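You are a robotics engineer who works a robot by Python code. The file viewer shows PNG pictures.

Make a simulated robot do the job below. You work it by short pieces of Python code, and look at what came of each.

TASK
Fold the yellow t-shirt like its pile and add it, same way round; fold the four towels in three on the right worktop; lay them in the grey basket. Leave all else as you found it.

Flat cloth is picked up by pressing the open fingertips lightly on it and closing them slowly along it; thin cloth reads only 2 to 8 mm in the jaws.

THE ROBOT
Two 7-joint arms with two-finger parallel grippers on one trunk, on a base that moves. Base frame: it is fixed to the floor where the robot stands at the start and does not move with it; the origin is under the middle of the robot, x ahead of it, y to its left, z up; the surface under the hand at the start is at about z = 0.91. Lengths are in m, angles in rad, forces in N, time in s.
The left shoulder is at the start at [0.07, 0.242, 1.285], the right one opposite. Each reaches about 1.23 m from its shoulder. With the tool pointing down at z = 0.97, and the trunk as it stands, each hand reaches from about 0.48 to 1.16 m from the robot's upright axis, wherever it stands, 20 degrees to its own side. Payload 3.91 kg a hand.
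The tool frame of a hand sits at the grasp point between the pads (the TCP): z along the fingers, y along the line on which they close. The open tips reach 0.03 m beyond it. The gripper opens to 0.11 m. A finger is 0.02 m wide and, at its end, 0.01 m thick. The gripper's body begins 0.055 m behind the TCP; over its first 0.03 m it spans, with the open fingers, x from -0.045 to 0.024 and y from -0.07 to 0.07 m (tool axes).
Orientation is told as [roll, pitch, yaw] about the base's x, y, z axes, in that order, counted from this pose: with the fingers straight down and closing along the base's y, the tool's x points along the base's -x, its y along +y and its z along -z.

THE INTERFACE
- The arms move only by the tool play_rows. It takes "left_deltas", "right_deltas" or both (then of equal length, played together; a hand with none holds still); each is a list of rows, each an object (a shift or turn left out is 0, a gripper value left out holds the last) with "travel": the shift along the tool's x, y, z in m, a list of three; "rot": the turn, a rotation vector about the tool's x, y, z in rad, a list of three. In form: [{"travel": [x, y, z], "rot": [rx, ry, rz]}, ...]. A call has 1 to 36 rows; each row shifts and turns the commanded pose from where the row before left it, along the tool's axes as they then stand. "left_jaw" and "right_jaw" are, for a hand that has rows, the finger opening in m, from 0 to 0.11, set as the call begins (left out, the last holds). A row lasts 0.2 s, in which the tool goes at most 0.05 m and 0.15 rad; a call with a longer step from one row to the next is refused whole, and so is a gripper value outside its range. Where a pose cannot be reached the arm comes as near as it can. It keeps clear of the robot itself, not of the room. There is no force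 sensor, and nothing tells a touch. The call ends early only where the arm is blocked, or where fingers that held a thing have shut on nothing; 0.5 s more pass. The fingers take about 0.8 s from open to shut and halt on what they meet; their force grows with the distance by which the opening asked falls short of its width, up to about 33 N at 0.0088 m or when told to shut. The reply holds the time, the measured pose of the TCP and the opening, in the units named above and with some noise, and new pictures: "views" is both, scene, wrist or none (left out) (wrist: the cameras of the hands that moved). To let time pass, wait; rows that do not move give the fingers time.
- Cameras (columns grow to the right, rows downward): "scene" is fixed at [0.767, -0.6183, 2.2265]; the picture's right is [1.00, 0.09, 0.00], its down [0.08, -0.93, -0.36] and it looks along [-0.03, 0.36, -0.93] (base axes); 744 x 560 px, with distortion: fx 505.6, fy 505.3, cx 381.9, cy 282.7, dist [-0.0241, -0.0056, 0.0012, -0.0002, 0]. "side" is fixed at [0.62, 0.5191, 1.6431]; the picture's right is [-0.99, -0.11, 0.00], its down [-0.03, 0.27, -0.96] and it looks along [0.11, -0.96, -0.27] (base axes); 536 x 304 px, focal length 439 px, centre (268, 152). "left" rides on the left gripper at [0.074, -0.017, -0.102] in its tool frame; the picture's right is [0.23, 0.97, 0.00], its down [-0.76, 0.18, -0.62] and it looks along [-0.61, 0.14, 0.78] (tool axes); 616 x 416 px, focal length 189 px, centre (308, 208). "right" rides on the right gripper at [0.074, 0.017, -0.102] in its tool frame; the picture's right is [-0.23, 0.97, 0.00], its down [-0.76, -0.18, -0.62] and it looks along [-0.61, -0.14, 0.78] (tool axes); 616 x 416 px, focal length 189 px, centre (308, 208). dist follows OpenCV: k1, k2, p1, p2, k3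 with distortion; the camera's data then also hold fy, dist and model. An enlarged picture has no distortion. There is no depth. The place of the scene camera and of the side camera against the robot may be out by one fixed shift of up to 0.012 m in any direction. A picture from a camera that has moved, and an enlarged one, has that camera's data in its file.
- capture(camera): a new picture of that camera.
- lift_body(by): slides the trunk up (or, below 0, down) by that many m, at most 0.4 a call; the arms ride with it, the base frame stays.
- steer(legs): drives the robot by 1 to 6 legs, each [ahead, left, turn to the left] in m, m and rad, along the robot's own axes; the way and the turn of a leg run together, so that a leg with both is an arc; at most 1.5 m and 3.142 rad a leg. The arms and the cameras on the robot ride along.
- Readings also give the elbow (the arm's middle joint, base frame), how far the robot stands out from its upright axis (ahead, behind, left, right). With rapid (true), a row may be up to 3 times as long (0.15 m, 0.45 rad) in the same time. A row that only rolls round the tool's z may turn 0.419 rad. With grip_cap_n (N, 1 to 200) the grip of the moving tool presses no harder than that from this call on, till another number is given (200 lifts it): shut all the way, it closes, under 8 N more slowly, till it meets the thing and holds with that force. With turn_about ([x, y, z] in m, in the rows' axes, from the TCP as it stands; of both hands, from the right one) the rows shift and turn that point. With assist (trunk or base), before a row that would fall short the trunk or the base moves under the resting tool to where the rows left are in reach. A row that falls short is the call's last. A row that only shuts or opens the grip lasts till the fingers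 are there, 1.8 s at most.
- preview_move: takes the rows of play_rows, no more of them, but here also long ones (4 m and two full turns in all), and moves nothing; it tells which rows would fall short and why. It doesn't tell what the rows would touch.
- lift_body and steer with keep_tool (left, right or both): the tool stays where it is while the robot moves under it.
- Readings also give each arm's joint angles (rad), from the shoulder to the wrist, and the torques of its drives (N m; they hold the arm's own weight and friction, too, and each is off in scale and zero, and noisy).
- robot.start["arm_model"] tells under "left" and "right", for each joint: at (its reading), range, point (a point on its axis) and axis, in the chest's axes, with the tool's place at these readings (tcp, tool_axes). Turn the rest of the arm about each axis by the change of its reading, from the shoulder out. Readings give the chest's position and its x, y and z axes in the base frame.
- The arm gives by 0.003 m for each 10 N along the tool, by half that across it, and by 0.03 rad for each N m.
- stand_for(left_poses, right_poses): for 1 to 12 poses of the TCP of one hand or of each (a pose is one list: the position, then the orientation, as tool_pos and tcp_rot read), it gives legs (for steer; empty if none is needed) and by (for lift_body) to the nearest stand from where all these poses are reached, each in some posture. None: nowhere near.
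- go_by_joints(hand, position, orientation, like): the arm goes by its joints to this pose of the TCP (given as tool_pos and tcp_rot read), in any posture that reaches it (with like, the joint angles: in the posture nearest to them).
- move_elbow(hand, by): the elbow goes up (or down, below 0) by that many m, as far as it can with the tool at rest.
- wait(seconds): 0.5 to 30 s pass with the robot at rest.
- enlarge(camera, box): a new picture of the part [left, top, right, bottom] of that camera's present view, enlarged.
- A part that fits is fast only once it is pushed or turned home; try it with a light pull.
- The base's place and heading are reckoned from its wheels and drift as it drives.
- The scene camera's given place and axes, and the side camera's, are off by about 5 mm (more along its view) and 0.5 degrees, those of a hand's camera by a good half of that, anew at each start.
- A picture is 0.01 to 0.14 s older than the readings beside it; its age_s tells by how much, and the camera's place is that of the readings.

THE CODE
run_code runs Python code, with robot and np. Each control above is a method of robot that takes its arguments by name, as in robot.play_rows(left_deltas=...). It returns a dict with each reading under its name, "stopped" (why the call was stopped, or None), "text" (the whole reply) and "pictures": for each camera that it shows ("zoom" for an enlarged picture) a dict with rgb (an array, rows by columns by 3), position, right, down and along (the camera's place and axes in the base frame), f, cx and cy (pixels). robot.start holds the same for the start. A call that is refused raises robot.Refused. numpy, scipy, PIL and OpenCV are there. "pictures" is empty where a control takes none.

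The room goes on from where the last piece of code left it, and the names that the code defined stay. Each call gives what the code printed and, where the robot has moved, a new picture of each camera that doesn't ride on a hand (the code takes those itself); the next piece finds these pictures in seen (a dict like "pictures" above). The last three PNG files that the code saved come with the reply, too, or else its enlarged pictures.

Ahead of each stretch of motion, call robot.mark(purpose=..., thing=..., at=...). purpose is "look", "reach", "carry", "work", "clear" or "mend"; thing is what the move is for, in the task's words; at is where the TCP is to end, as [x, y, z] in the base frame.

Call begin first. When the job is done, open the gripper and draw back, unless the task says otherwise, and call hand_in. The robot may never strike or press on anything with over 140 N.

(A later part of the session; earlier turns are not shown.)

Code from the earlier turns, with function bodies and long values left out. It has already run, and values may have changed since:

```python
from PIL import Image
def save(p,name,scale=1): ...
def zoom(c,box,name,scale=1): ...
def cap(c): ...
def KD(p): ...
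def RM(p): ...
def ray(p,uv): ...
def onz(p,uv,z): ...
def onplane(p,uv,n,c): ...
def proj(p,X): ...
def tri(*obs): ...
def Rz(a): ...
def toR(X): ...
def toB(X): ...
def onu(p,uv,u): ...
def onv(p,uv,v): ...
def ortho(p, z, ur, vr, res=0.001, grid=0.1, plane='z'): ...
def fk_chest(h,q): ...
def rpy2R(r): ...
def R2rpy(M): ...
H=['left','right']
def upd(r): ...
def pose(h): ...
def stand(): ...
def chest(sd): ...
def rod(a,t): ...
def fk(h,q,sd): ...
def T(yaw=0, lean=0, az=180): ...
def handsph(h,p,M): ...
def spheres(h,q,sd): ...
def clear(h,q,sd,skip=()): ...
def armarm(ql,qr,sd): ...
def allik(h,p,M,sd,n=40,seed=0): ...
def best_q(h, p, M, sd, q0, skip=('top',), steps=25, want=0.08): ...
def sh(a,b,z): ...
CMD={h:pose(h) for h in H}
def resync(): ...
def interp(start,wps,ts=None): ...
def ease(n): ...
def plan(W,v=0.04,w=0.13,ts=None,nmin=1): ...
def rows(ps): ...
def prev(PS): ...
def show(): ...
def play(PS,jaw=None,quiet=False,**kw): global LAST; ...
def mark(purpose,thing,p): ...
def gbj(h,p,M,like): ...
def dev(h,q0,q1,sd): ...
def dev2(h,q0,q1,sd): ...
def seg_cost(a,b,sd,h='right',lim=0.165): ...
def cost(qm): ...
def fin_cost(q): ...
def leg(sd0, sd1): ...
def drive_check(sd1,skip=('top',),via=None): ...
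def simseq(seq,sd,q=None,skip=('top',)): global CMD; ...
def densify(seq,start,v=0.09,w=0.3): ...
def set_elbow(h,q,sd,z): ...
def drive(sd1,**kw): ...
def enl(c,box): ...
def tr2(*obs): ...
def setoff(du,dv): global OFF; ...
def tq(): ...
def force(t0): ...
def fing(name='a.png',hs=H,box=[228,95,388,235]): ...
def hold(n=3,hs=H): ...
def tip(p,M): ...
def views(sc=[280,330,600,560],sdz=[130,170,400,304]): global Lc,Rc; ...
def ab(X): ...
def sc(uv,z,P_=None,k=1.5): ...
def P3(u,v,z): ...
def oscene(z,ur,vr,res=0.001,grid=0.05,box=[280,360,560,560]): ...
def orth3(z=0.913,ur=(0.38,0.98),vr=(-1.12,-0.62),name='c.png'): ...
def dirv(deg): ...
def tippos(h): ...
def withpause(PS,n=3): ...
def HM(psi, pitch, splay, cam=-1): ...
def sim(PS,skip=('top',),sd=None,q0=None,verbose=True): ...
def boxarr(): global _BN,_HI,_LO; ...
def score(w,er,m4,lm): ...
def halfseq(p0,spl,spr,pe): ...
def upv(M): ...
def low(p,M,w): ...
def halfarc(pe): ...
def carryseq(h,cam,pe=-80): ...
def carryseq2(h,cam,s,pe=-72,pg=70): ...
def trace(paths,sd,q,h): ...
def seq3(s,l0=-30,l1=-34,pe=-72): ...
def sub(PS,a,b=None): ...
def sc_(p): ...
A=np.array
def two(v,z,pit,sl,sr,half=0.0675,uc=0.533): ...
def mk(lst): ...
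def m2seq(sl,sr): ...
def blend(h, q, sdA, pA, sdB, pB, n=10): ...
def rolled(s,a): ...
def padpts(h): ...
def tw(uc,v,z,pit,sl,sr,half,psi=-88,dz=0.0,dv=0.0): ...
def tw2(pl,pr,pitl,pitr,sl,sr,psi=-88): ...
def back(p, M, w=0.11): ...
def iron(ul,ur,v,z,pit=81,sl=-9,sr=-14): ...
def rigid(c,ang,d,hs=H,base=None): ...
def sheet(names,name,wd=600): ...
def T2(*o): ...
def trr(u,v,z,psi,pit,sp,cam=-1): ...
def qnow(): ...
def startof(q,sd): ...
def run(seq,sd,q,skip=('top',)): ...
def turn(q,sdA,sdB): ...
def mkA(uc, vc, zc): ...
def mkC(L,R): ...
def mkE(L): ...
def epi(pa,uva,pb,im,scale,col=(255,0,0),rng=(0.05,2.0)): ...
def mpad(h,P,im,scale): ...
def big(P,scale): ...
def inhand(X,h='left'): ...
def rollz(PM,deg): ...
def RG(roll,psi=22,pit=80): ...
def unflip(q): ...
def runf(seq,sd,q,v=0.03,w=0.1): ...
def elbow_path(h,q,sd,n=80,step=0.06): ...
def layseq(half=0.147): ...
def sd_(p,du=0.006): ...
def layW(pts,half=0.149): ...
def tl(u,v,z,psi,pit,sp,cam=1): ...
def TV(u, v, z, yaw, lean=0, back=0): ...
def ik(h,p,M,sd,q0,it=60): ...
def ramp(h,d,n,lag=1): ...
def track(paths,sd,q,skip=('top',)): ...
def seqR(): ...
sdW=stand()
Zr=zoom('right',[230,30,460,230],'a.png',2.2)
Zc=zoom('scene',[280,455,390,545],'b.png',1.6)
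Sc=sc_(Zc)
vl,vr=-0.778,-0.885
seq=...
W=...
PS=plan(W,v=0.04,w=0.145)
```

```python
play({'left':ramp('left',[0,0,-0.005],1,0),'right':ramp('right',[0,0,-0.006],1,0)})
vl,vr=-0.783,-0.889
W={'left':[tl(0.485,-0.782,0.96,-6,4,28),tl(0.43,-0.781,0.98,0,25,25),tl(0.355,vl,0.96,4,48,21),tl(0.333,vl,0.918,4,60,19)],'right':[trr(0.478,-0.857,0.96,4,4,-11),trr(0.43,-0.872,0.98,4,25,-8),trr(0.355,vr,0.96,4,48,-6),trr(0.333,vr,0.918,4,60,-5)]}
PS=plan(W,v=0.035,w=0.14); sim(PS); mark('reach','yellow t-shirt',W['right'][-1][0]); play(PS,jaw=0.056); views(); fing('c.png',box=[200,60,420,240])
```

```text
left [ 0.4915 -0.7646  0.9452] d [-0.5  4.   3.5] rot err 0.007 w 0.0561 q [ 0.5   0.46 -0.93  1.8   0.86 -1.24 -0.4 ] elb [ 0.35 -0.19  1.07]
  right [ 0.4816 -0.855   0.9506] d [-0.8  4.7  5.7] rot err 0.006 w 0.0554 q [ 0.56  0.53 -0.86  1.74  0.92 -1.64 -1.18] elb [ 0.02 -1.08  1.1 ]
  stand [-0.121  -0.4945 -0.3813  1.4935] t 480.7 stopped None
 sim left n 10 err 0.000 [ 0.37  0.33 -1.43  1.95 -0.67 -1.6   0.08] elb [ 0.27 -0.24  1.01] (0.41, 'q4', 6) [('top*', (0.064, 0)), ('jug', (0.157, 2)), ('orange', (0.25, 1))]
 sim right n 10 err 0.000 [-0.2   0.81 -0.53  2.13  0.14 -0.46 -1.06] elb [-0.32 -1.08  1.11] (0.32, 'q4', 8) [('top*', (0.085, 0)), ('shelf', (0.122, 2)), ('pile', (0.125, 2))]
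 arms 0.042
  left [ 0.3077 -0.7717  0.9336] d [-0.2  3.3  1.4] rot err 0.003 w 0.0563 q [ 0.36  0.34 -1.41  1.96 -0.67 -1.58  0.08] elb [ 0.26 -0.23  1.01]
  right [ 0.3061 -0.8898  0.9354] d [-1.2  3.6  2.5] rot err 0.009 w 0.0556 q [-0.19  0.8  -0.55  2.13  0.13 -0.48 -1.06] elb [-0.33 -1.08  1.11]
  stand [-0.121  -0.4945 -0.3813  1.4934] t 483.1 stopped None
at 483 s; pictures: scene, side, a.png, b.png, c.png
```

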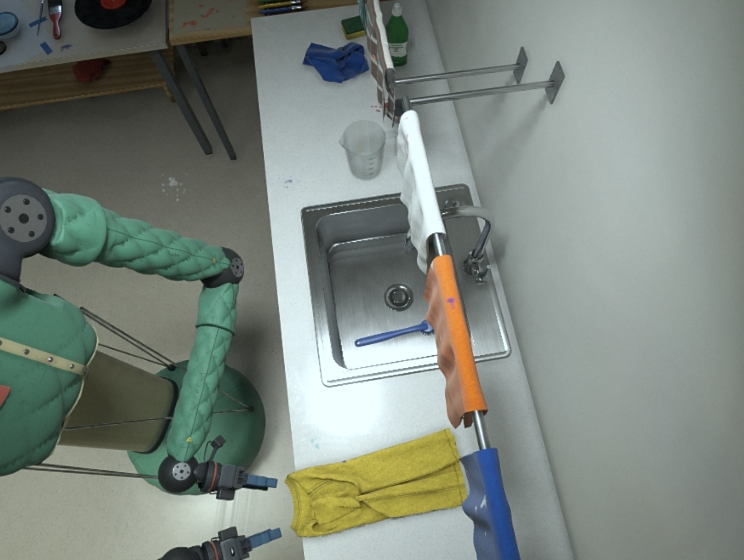

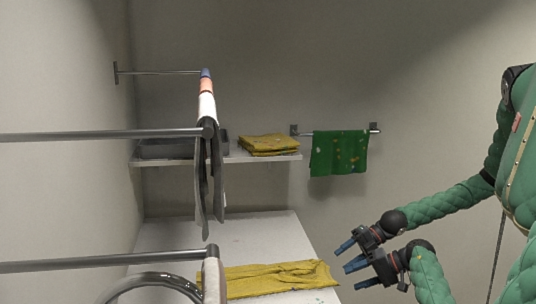

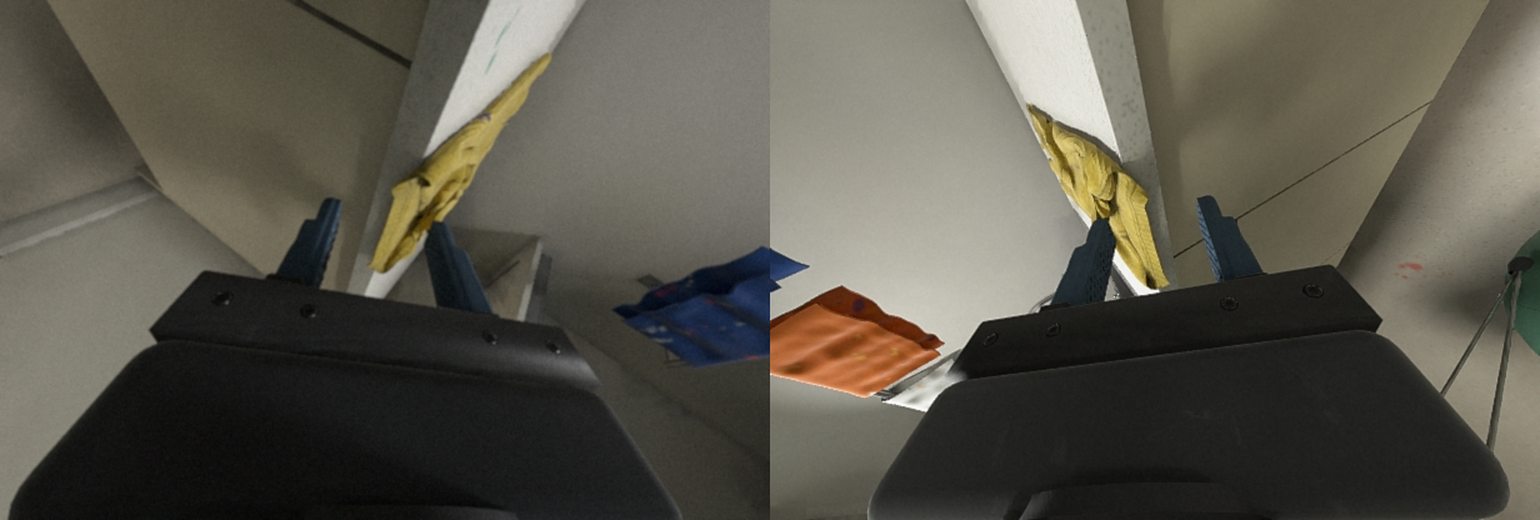

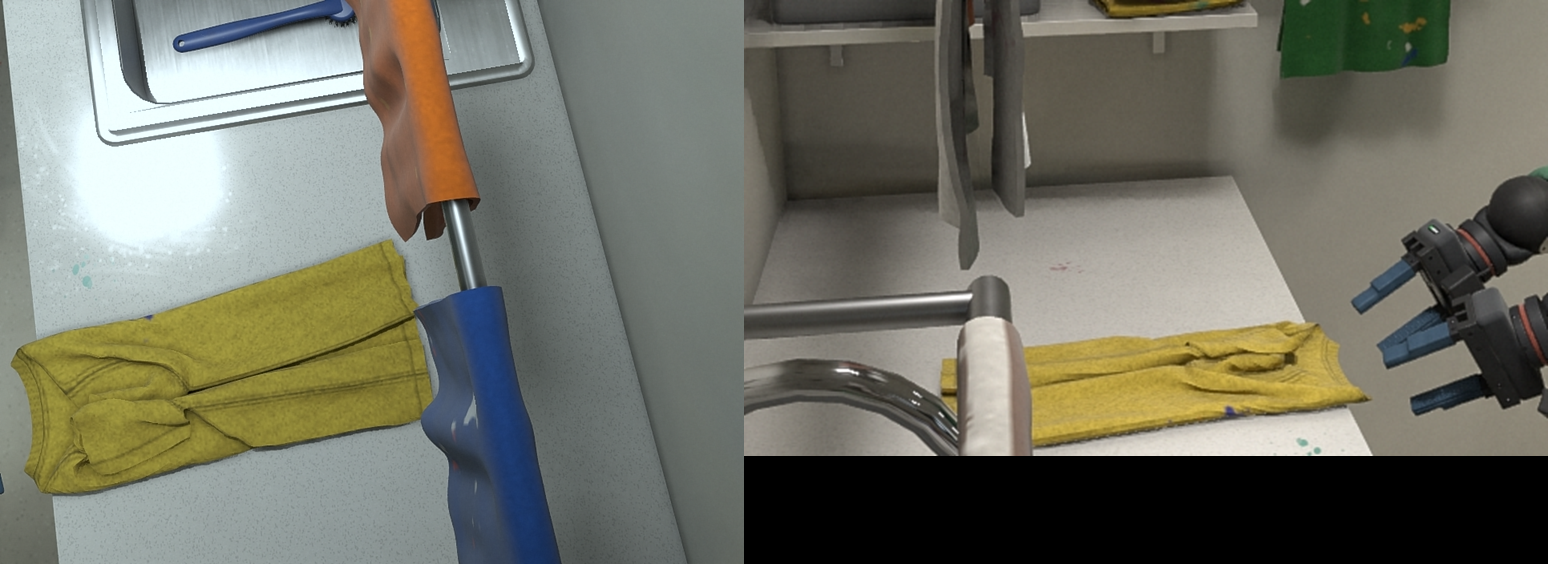

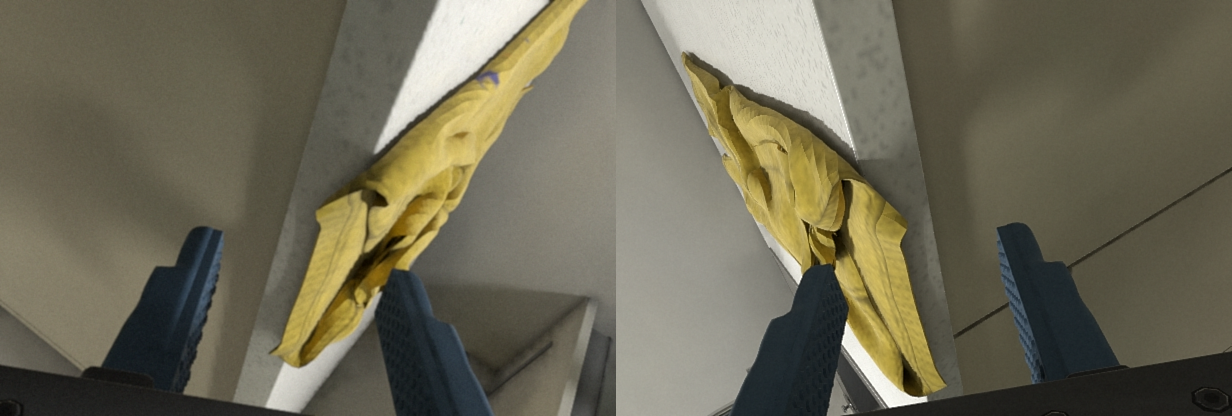

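```python
zl=enl('left',[200,60,420,240]); zr=enl('right',[200,60,420,240])
print('L neck',T2((zl,(317,210)),(zr,(946-616,385))),'R neck',T2((zl,(272,352)),(zr,(906-616,228))))
print('L shoulder',T2((zl,(365,185)),(zr,(920-616,395))),'R shoulder',T2((zl,(305,366)),(zr,(848-616,178))))
for P_,uvs in((zl,[(375,152),(438,2)]),(zr,[(856-616,158),(810-616,2)])):
    print([toR(onz(P_,uv,0.9108)).round(4) for uv in uvs])
print(T2((zl,(317,210)),(sd_(enl('side',[280,250,350,304])),(0,0))) if False else '')
Image.fromarray(oscene(0.917,(0.33,0.85),(-1.0,-0.66),res=0.0006,box=[280,420,480,560])).save('a.png')
```

```text
L neck (array([ 0.364, -0.777,  0.905]), array([0.0018, 0.0018])) R neck (array([ 0.368, -0.882,  0.905]), array([0.0011, 0.0011]))
L shoulder (array([ 0.377, -0.765,  0.916]), array([0.003, 0.003])) R shoulder (array([ 0.387, -0.903,  0.92 ]), array([0.0018, 0.0018]))
[array([ 0.3804, -0.7537,  0.9108]), array([ 0.3799, -0.7067,  0.9108])]
[array([ 0.3908, -0.9073,  0.9108]), array([ 0.3905, -0.9587,  0.9108])]
at 483 s; pictures: a.png
```

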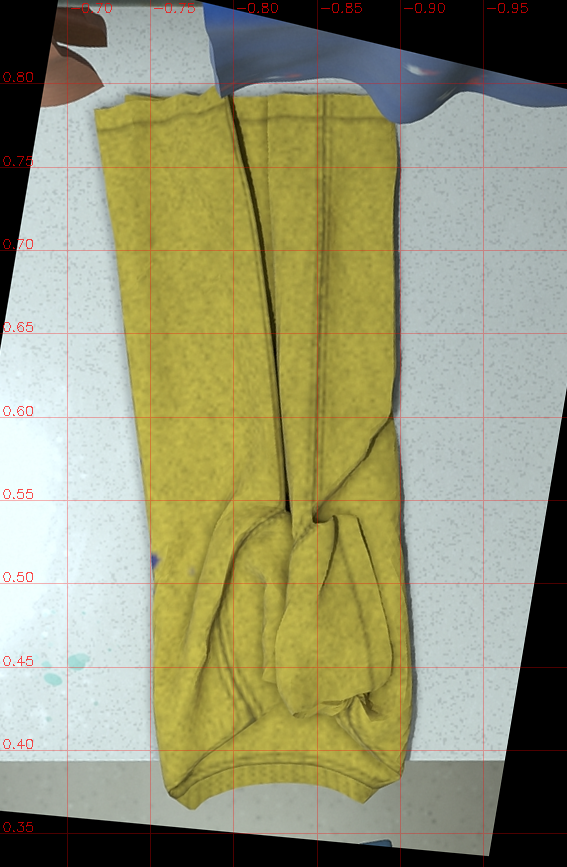

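```python
Ml=HM(4,62,18,1);Mr=HM(4,62,-4); vl,vr=-0.776,-0.892; w=0.056
W={'left':[low(P3(0.345,vl,0.883),Ml,w),low(P3(0.378,vl,0.882),Ml,w),low(P3(0.381,vl,0.905),Ml,w)],
   'right':[low(P3(0.345,vr,0.884),Mr,w),low(P3(0.384,vr,0.883),Mr,w),low(P3(0.387,vr,0.905),Mr,w)]}
PS=plan(W,v=0.018); sim(PS); mark('reach','yellow t-shirt',W['left'][-1][0]); play(PS); fing('a.png',box=[200,60,420,240])
save(enl('side',[280,240,370,304]),'b.png',2)
```

```text
sim left n 8 err 0.000 [ 0.41  0.36 -1.38  1.94 -0.64 -1.55  0.06] elb [ 0.3  -0.23  1.02] (0.42, 'q6', 0) [('top*', (0.072, 6)), ('jug', (0.228, 8)), ('shelf', (0.362, 8))]
 sim right n 8 err 0.000 [-0.06  0.75 -0.58  2.06  0.16 -0.49 -1.07] elb [-0.26 -1.08  1.08] (0.39, 'q4', 0) [('top*', (0.071, 6)), ('wallR', (0.209, 0)), ('shelf', (0.251, 8))]
 arms 0.050
  left [ 0.3684 -0.764   0.9441] d [0.  3.6 1. ] rot err 0.004 w 0.0563 q [ 0.41  0.38 -1.37  1.95 -0.64 -1.54  0.07] elb [ 0.29 -0.22  1.02]
  right [ 0.3736 -0.891   0.9463] d [-0.3  4.   2.5] rot err 0.006 w 0.0556 q [-0.06  0.73 -0.58  2.06  0.17 -0.52 -1.1 ] elb [-0.27 -1.07  1.08]
  stand [-0.121  -0.4945 -0.3813  1.494 ] t 485.2 stopped None
at 485 s; pictures: scene, side, a.png, b.png
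```

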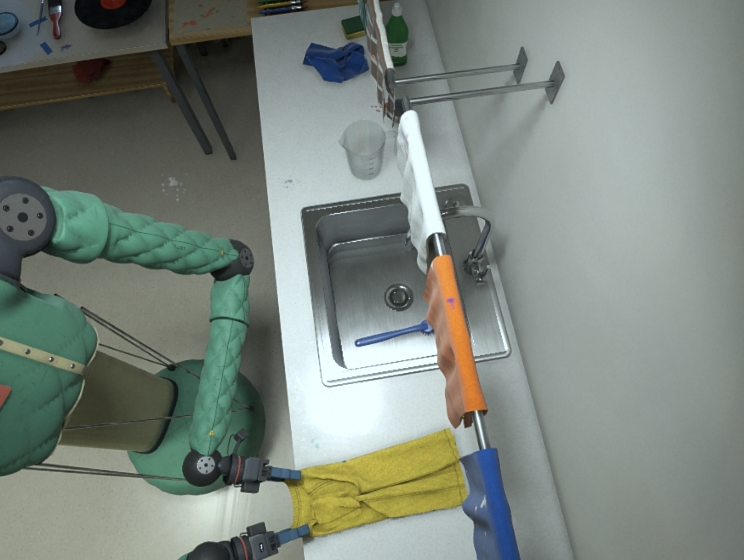

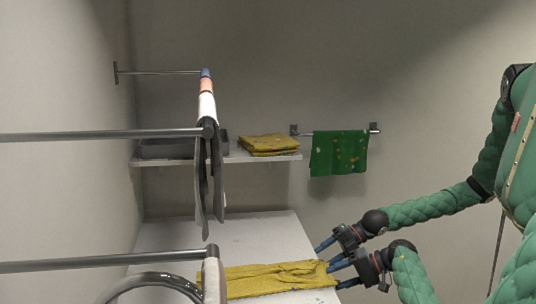

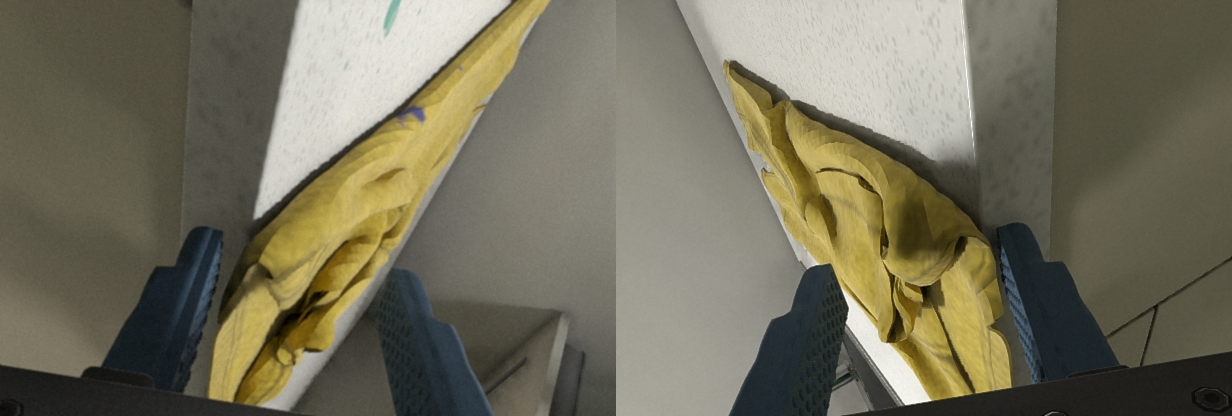

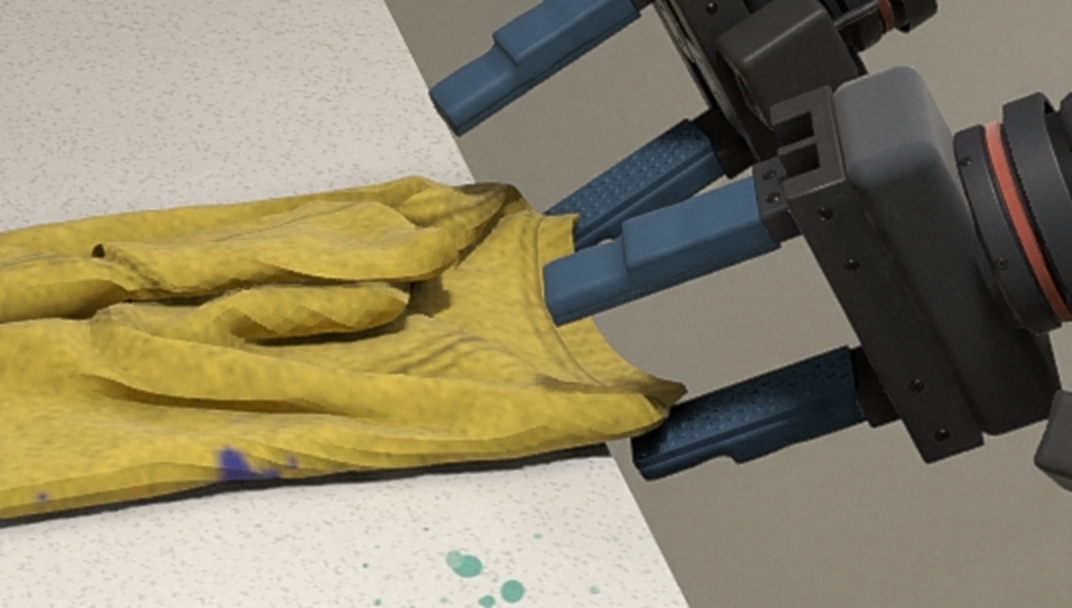

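```python
W={'left':[low(P3(0.386,vl,0.907),Ml,0.04),low(P3(0.387,vl,0.911),Ml,0.022),low(P3(0.388,vl,0.915),Ml,0.006),low(P3(0.388,vl,0.915),Ml,0.006)],
   'right':[low(P3(0.388,vr,0.907),Mr,0.04),low(P3(0.389,vr,0.911),Mr,0.022),low(P3(0.390,vr,0.915),Mr,0.006),low(P3(0.390,vr,0.915),Mr,0.006)]}
mark('work','yellow t-shirt',W['left'][-1][0]); play({h:[CMD[h]]+W[h] for h in H},jaw=0.0,grip_cap_n=25); fing('a.png',box=[200,60,420,240])
save(enl('side',[280,240,370,304]),'b.png',2)
def halfarc(pe,uc=0.580,R_=0.19):
    Wl=[];Wr=[]
    for th,k,pit in [(12,1.0,58),(45,0.96,42),(90,0.84,16),(130,0.90,-2),(160,0.95,pe+3),(180,0.955,pe)]:
        t=np.radians(th); u=uc-R_*k*np.cos(t); z=0.914+max(R_*k*np.sin(t),0.030); s=(u-0.389)/0.372
        Wl.append(tl(u,vl+0.020*s,z,4,pit,18+2*s)); Wr.append(trr(u,vr+0.020*s,z,4,pit,-4+3*s))
    return {'left':Wl,'right':Wr}
for pe in (-10,-16):
    PS=plan(halfarc(pe),v=0.04,w=0.13); sim(PS); prev(PS)
```

```text
left [ 0.3628 -0.7653  0.932 ] d [-0.8  3.1  1. ] rot err 0.003 w 0.0065 q [ 0.4   0.37 -1.38  1.93 -0.65 -1.54  0.08] elb [ 0.29 -0.22  1.02]
  right [ 0.3642 -0.8922  0.9346] d [-1.   3.6  2.9] rot err 0.008 w 0.0081 q [-0.08  0.73 -0.57  2.05  0.15 -0.49 -1.1 ] elb [-0.28 -1.07  1.08]
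  stand [-0.121  -0.4945 -0.3813  1.494 ] t 486.7 stopped None
 sim left n 17 err 0.000 [ 0.73  0.25 -0.61  1.17  0.92 -1.52 -0.64] elb [ 0.43 -0.33  1.12] (0.35, 'q6', 6) [('orange', (0.046, 12)), ('top*', (0.077, 4)), ('blue', (0.084, 12))]
 sim right n 17 err 0.000 [ 1.03  0.05 -0.97  0.71  0.84 -1.65 -1.49] elb [ 0.31 -0.92  1.23] (0.23, 'q6', 13) [('blue', (0.033, 12)), ('pile', (0.07, 12)), ('shelf', (0.073, 11))]
 arms 0.052
 preview: every row is in reach
 sim left n 17 err 0.000 [ 0.76  0.23 -0.59  1.1   0.98 -1.58 -0.66] elb [ 0.44 -0.34  1.13] (0.35, 'q6', 6) [('orange', (0.046, 12)), ('top*', (0.077, 4)), ('blue', (0.084, 12))]
 sim right n 17 err 0.000 [ 1.09 -0.03 -0.99  0.53  0.86 -1.69 -1.55] elb [ 0.33 -0.89  1.26] (0.21, 'q6', 13) [('blue', (0.033, 12)), ('pile', (0.07, 12)), ('shelf', (0.073, 11))]
 arms 0.052
 preview: every row is in reach
at 487 s; pictures: scene, side, a.png, b.png
```

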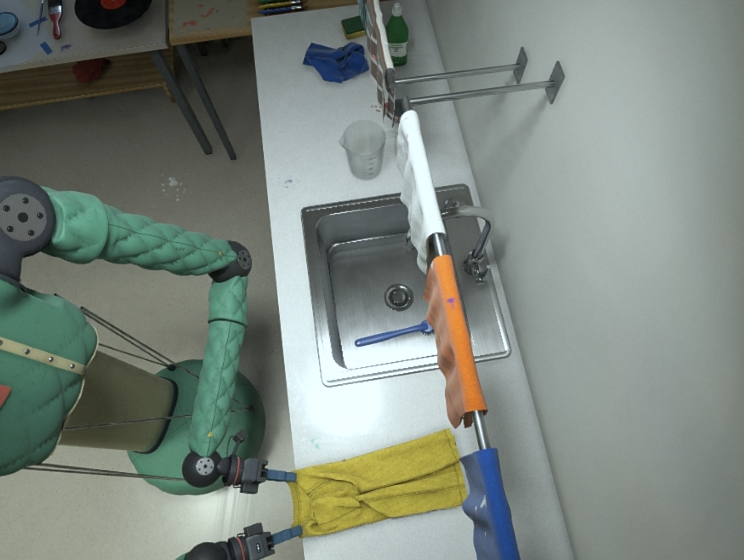

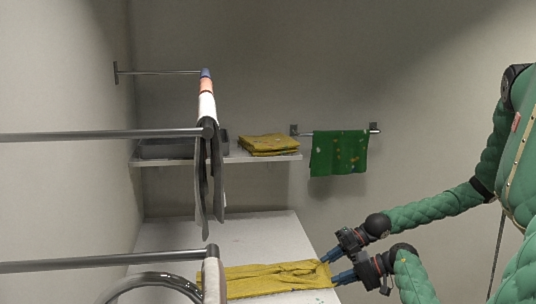

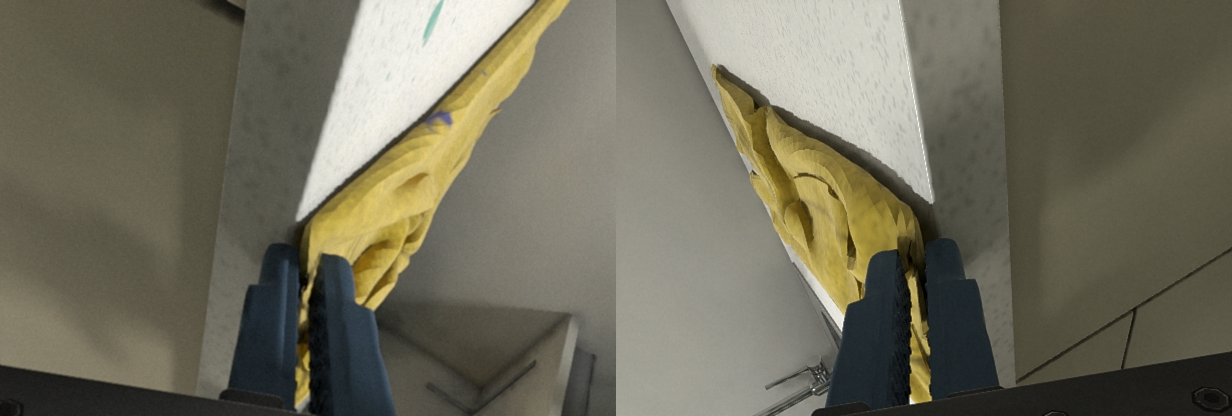

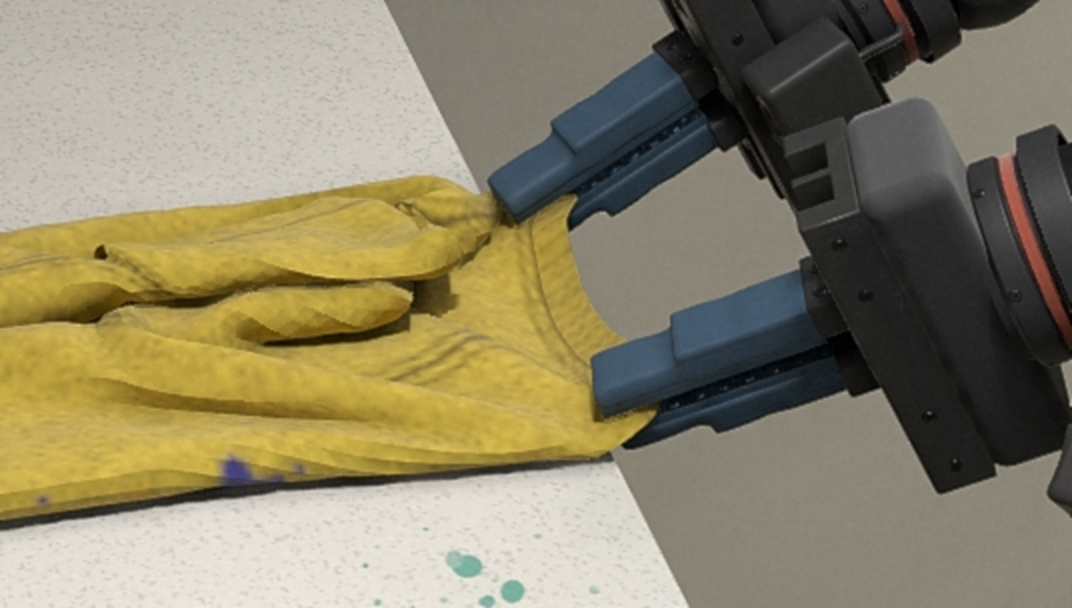

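```python
W=halfarc(-14); PS=plan(W,v=0.042,w=0.13); mark('work','yellow t-shirt',W['left'][-1][0]); play(PS); views(); orth3(0.925,ur=(0.45,0.9),vr=(-1.0,-0.62))
```

```text
left [ 0.767  -0.7396  0.9728] d [-0.6  5.7  1.4] rot err 0.011 w 0.0034 q [ 0.74  0.27 -0.61  1.17  0.98 -1.55 -0.64] elb [ 0.43 -0.32  1.13]
  right [ 0.7685 -0.8662  0.9757] d [-0.2  5.8  2.6] rot err 0.003 w 0.0027 q [ 1.05  0.01 -0.97  0.66  0.84 -1.71 -1.5 ] elb [ 0.31 -0.9   1.25]
  stand [-0.121  -0.4945 -0.3813  1.4939] t 490.9 stopped None
at 491 s; pictures: scene, side, a.png, b.png, c.png
```

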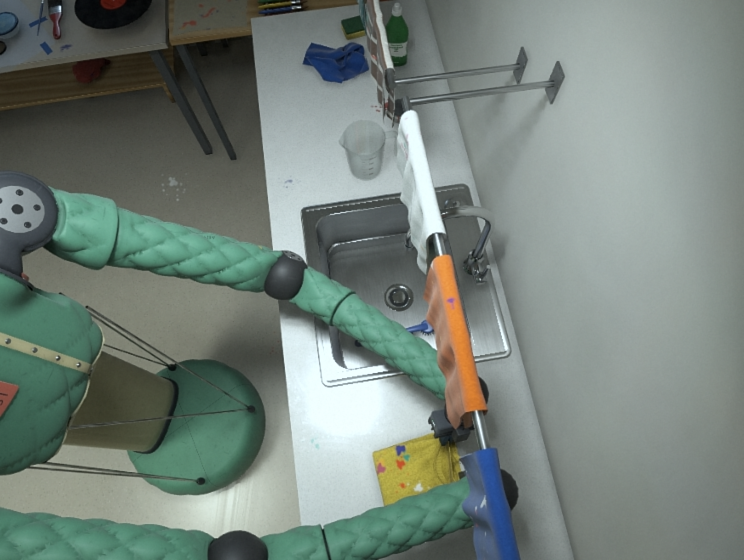

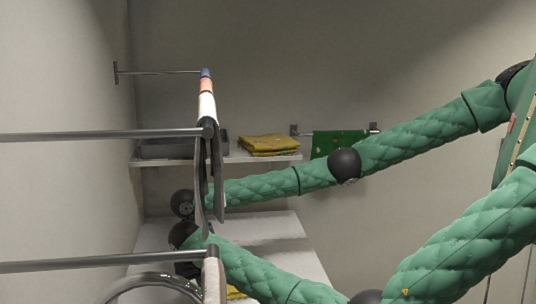

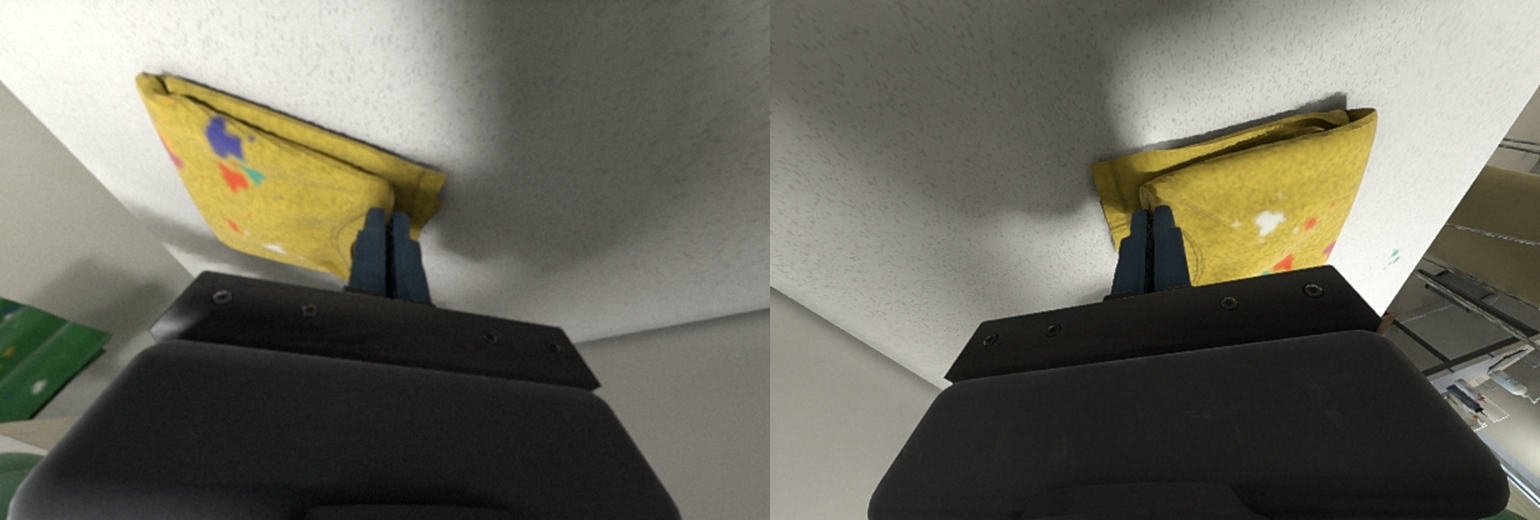

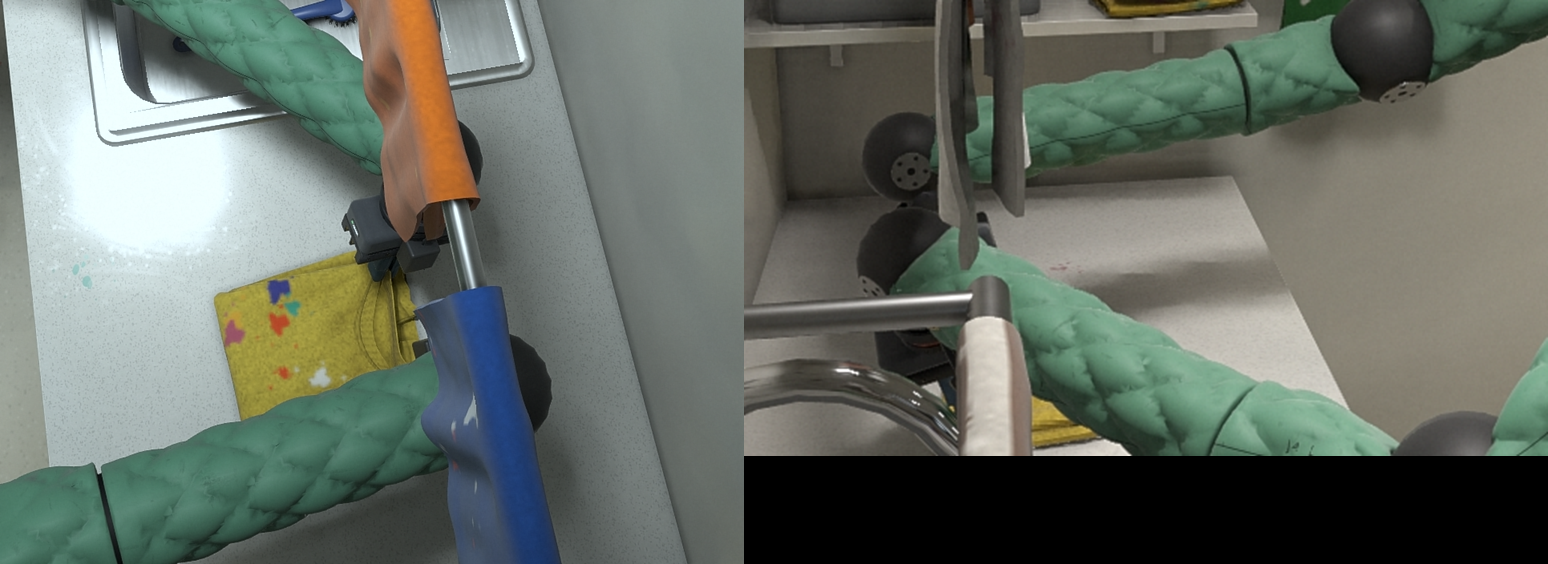

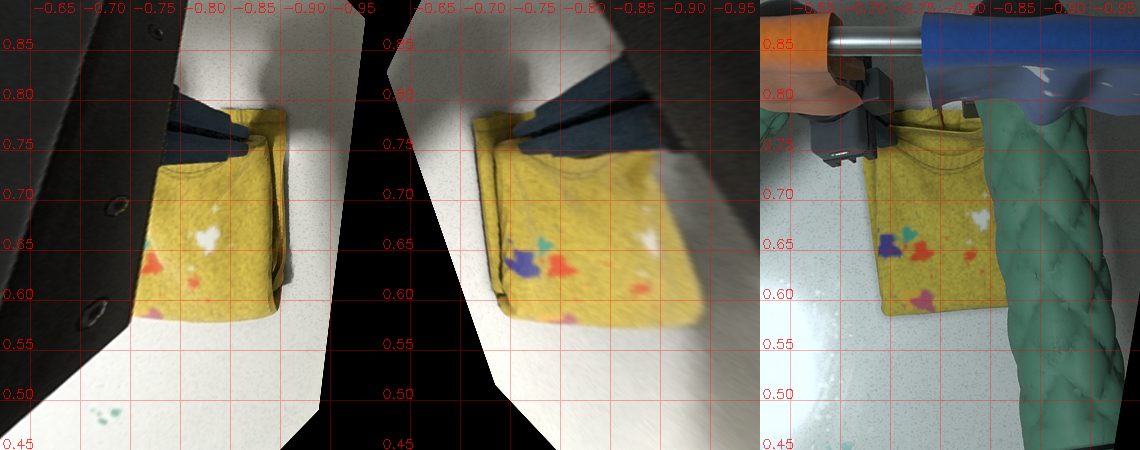

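```python
tl_,tr_=tippos('left'),tippos('right'); print(tl_,tr_)
vl2,vr2=tl_[1]-0.004,tr_[1]-0.003
W={'left':[tl(0.766,vl2,0.936,4,-8,19),tl(0.768,vl2,0.929,4,-3,18)],'right':[trr(0.767,vr2,0.934,4,-8,-1),trr(0.769,vr2,0.926,4,-3,-1)]}
mark('work','yellow t-shirt',W['left'][-1][0]); play(plan(W,v=0.012,w=0.1),quiet=True)
W={'left':[tl(0.776,vl2,0.929,4,0,18),tl(0.787,vl2+0.001,0.928,4,5,18),tl(0.790,vl2+0.001,0.925,4,9,18)],'right':[trr(0.777,vr2,0.926,4,0,-1),trr(0.788,vr2+0.001,0.925,4,5,-1),trr(0.791,vr2+0.001,0.9215,4,9,-1)]}
play({h:[CMD[h]]+W[h] for h in H},jaw=0.046,grip_cap_n=200); fing('a.png',box=[160,40,460,250]); Zc=zoom('scene',[360,410,480,520],'b.png',1.3)
```

```text
[ 0.7614 -0.756   0.944 ] [ 0.7614 -0.872   0.944 ]
  left [ 0.7852 -0.745   0.9553] d [0.3 5.1 2.1] rot err 0.004 w 0.0465 q [ 0.71  0.31 -0.72  1.27  0.7  -1.32 -0.61] elb [ 0.42 -0.3   1.12]
  right [ 0.7855 -0.8693  0.9552] d [-0.9  5.6  4.1] rot err 0.006 w 0.0462 q [ 0.93  0.13 -0.94  0.93  0.75 -1.38 -1.43] elb [ 0.25 -0.95  1.19]
  stand [-0.121  -0.4945 -0.3813  1.494 ] t 493.1 stopped None
at 493 s; pictures: scene, side, a.png, b.png
```

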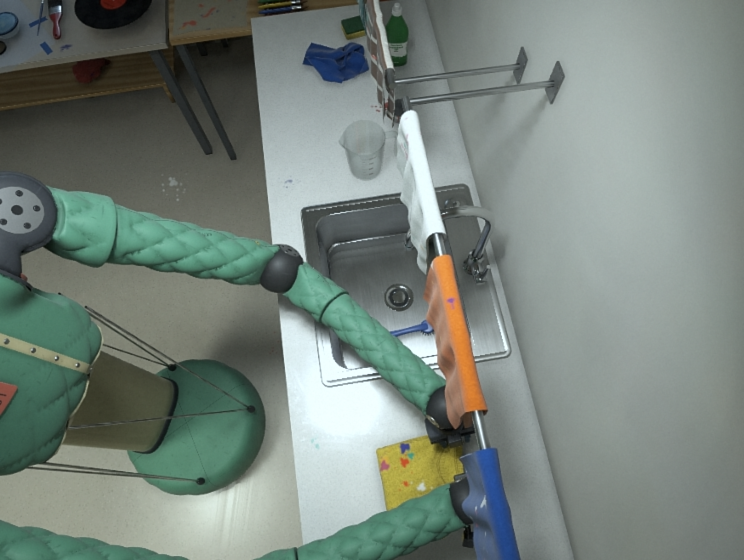

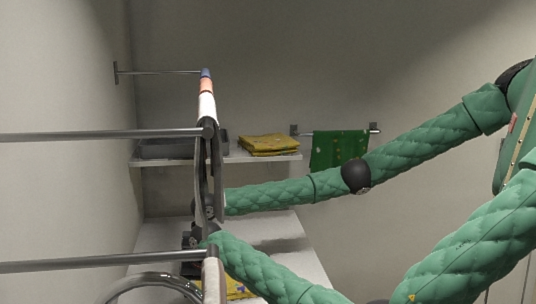

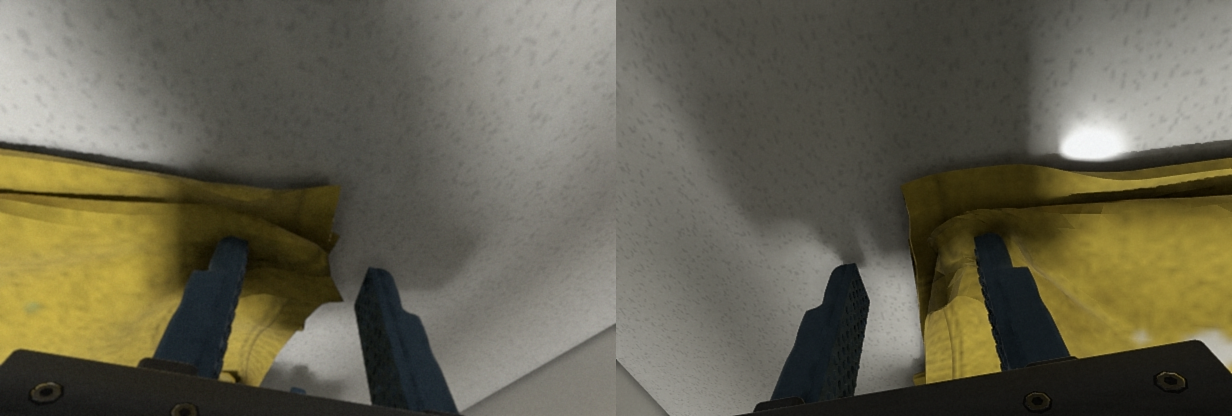

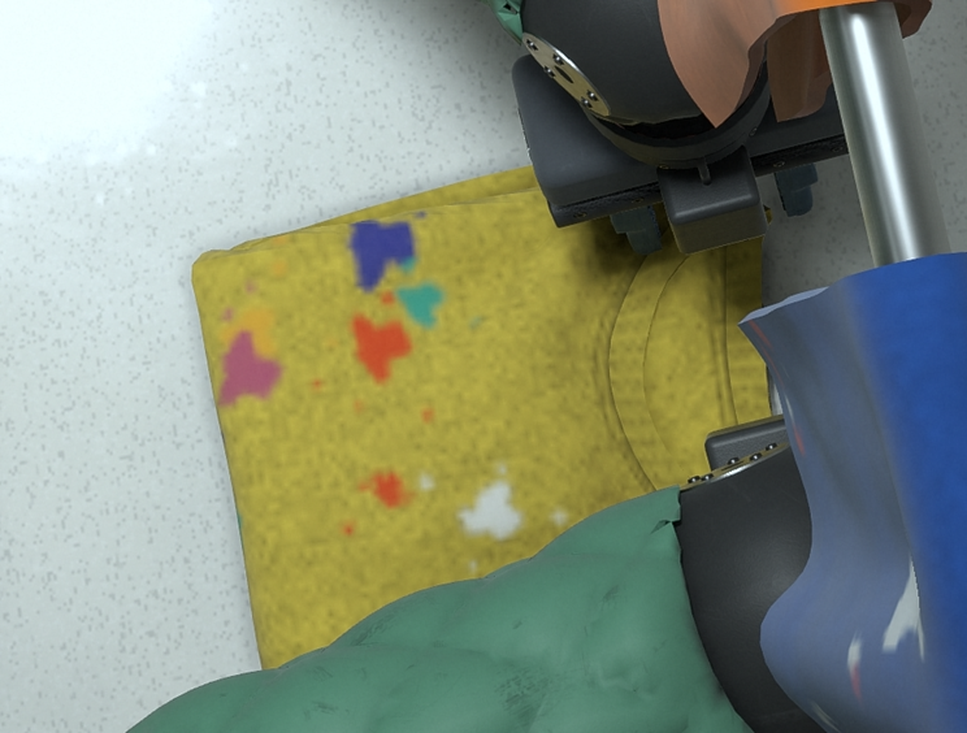

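```python
b0={h:CMD[h] for h in H}
def sl_(s): return {'left':(b0['left'][0]+A([-0.231*s,-0.012*s,-0.0025]),b0['left'][1]),'right':(b0['right'][0]+A([-0.237*s,-0.012*s,-0.0008]),b0['right'][1])}
sim(plan(mk([sl_(0),sl_(1)])))
mark('work','yellow t-shirt: slide it to the front edge',sl_(1)['left'][0])
play({h:[CMD[h],sl_(0)[h],sl_(0.05)[h],sl_(0.13)[h],sl_(0.2)[h]] for h in H}); fing('a.png',box=[100,20,500,250]); Zc=zoom('scene',[350,410,470,520],'b.png',1.3)
```

```text
sim left n 12 err 0.000 [ 0.47  0.34 -0.81  1.74  0.51 -1.47 -0.3 ] elb [ 0.34 -0.25  1.04] (0.51, 'q2', 10) [('top*', (0.078, 12)), ('tap', (0.143, 0)), ('wallB', (0.159, 0))]
 sim right n 12 err 0.000 [ 0.63  0.51 -0.91  1.65  0.75 -1.52 -1.2 ] elb [ 0.06 -1.08  1.11] (0.49, 'q6', 12) [('top*', (0.083, 1)), ('shelf', (0.1, 7)), ('pile', (0.106, 7))]
 arms 0.046
  left [ 0.7391 -0.7475  0.9537] d [0.4 4.9 3. ] rot err 0.004 w 0.0464 q [ 0.65  0.33 -0.73  1.39  0.66 -1.35 -0.54] elb [ 0.4  -0.28  1.1 ]
  right [ 0.7388 -0.8718  0.9542] d [-0.2  5.4  3.9] rot err 0.005 w 0.046 q [ 0.86  0.22 -0.94  1.12  0.74 -1.43 -1.36] elb [ 0.21 -0.98  1.16]
  stand [-0.1209 -0.4946 -0.3813  1.4939] t 494.7 stopped None
at 495 s; pictures: scene, side, a.png, b.png
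```

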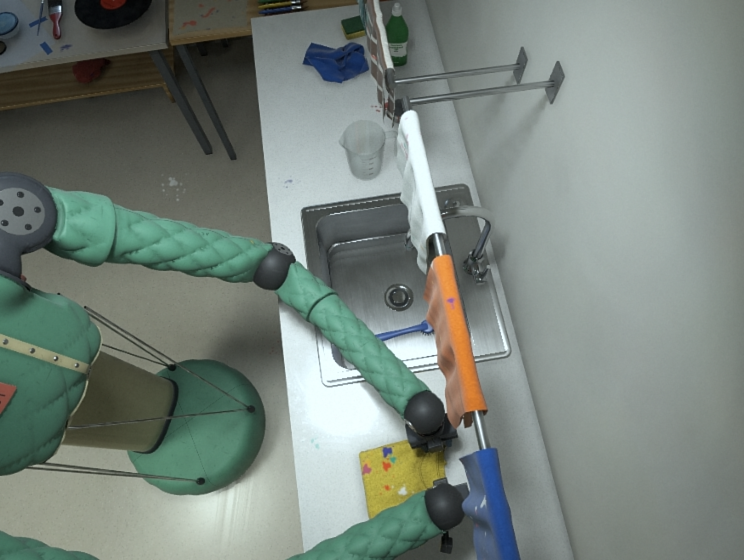

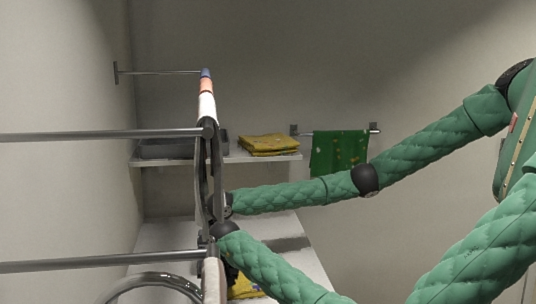

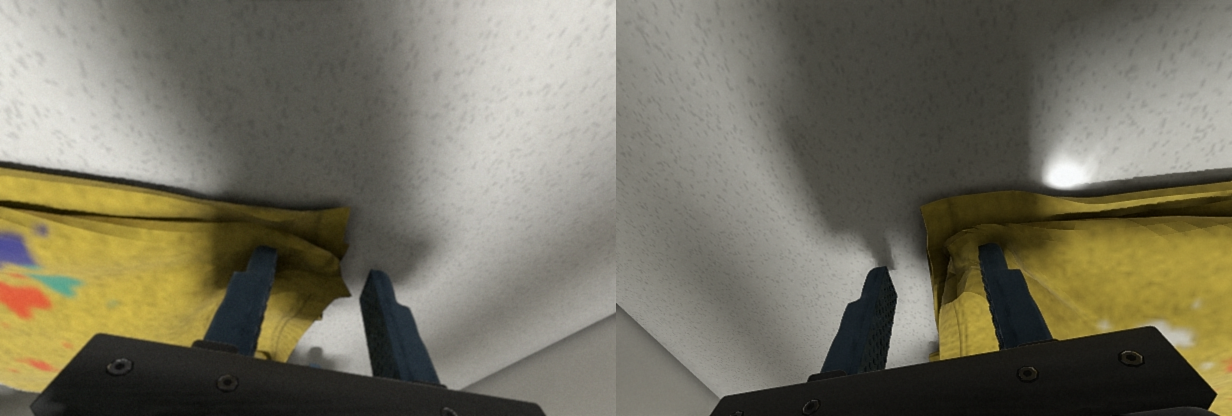

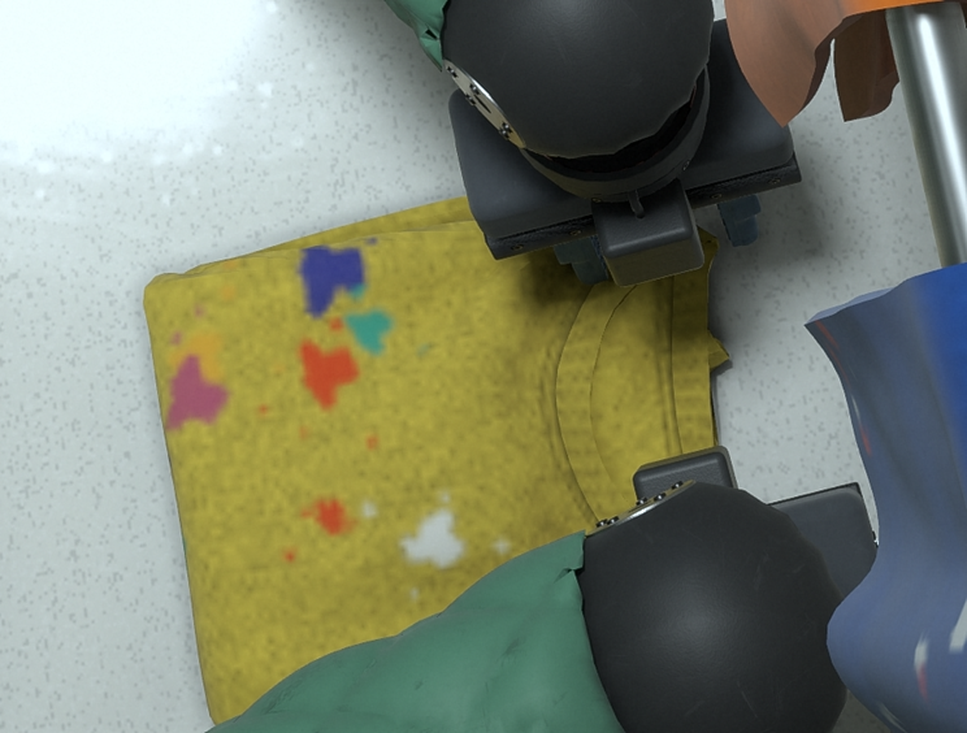

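```python
play(plan(mk([sl_(1)]),v=0.03),quiet=True)
W={h:[(CMD[h][0]+A([0,0,0.025]),CMD[h][1]),(CMD[h][0]+A([-0.03,0,0.065]),CMD[h][1])] for h in H}
W['left'][1]=tl(0.52,-0.772,0.995,2,20,18); W['right'][1]=trr(0.515,-0.885,0.995,2,20,-3)
mark('clear','yellow t-shirt',W['left'][-1][0]); play(plan(W,v=0.03)); views()
Image.fromarray(oscene(0.925,(0.30,0.65),(-1.0,-0.66),res=0.0006,box=[270,430,400,560])).save('c.png')
```

```text
left [ 0.5099 -0.7596  1.0235] d [-0.   3.5  1.7] rot err 0.007 w 0.0465 q [ 0.48  0.38 -0.87  1.96  0.35 -1.55 -0.23] elb [ 0.34 -0.23  1.05]
  right [ 0.5044 -0.8821  1.026 ] d [-0.4  4.8  2.8] rot err 0.007 w 0.046 q [ 0.56  0.61 -0.84  1.92  0.71 -1.46 -1.1 ] elb [-0.01 -1.11  1.12]
  stand [-0.1209 -0.4946 -0.3813  1.4939] t 498.3 stopped None
at 498 s; pictures: scene, side, a.png, b.png, c.png
```

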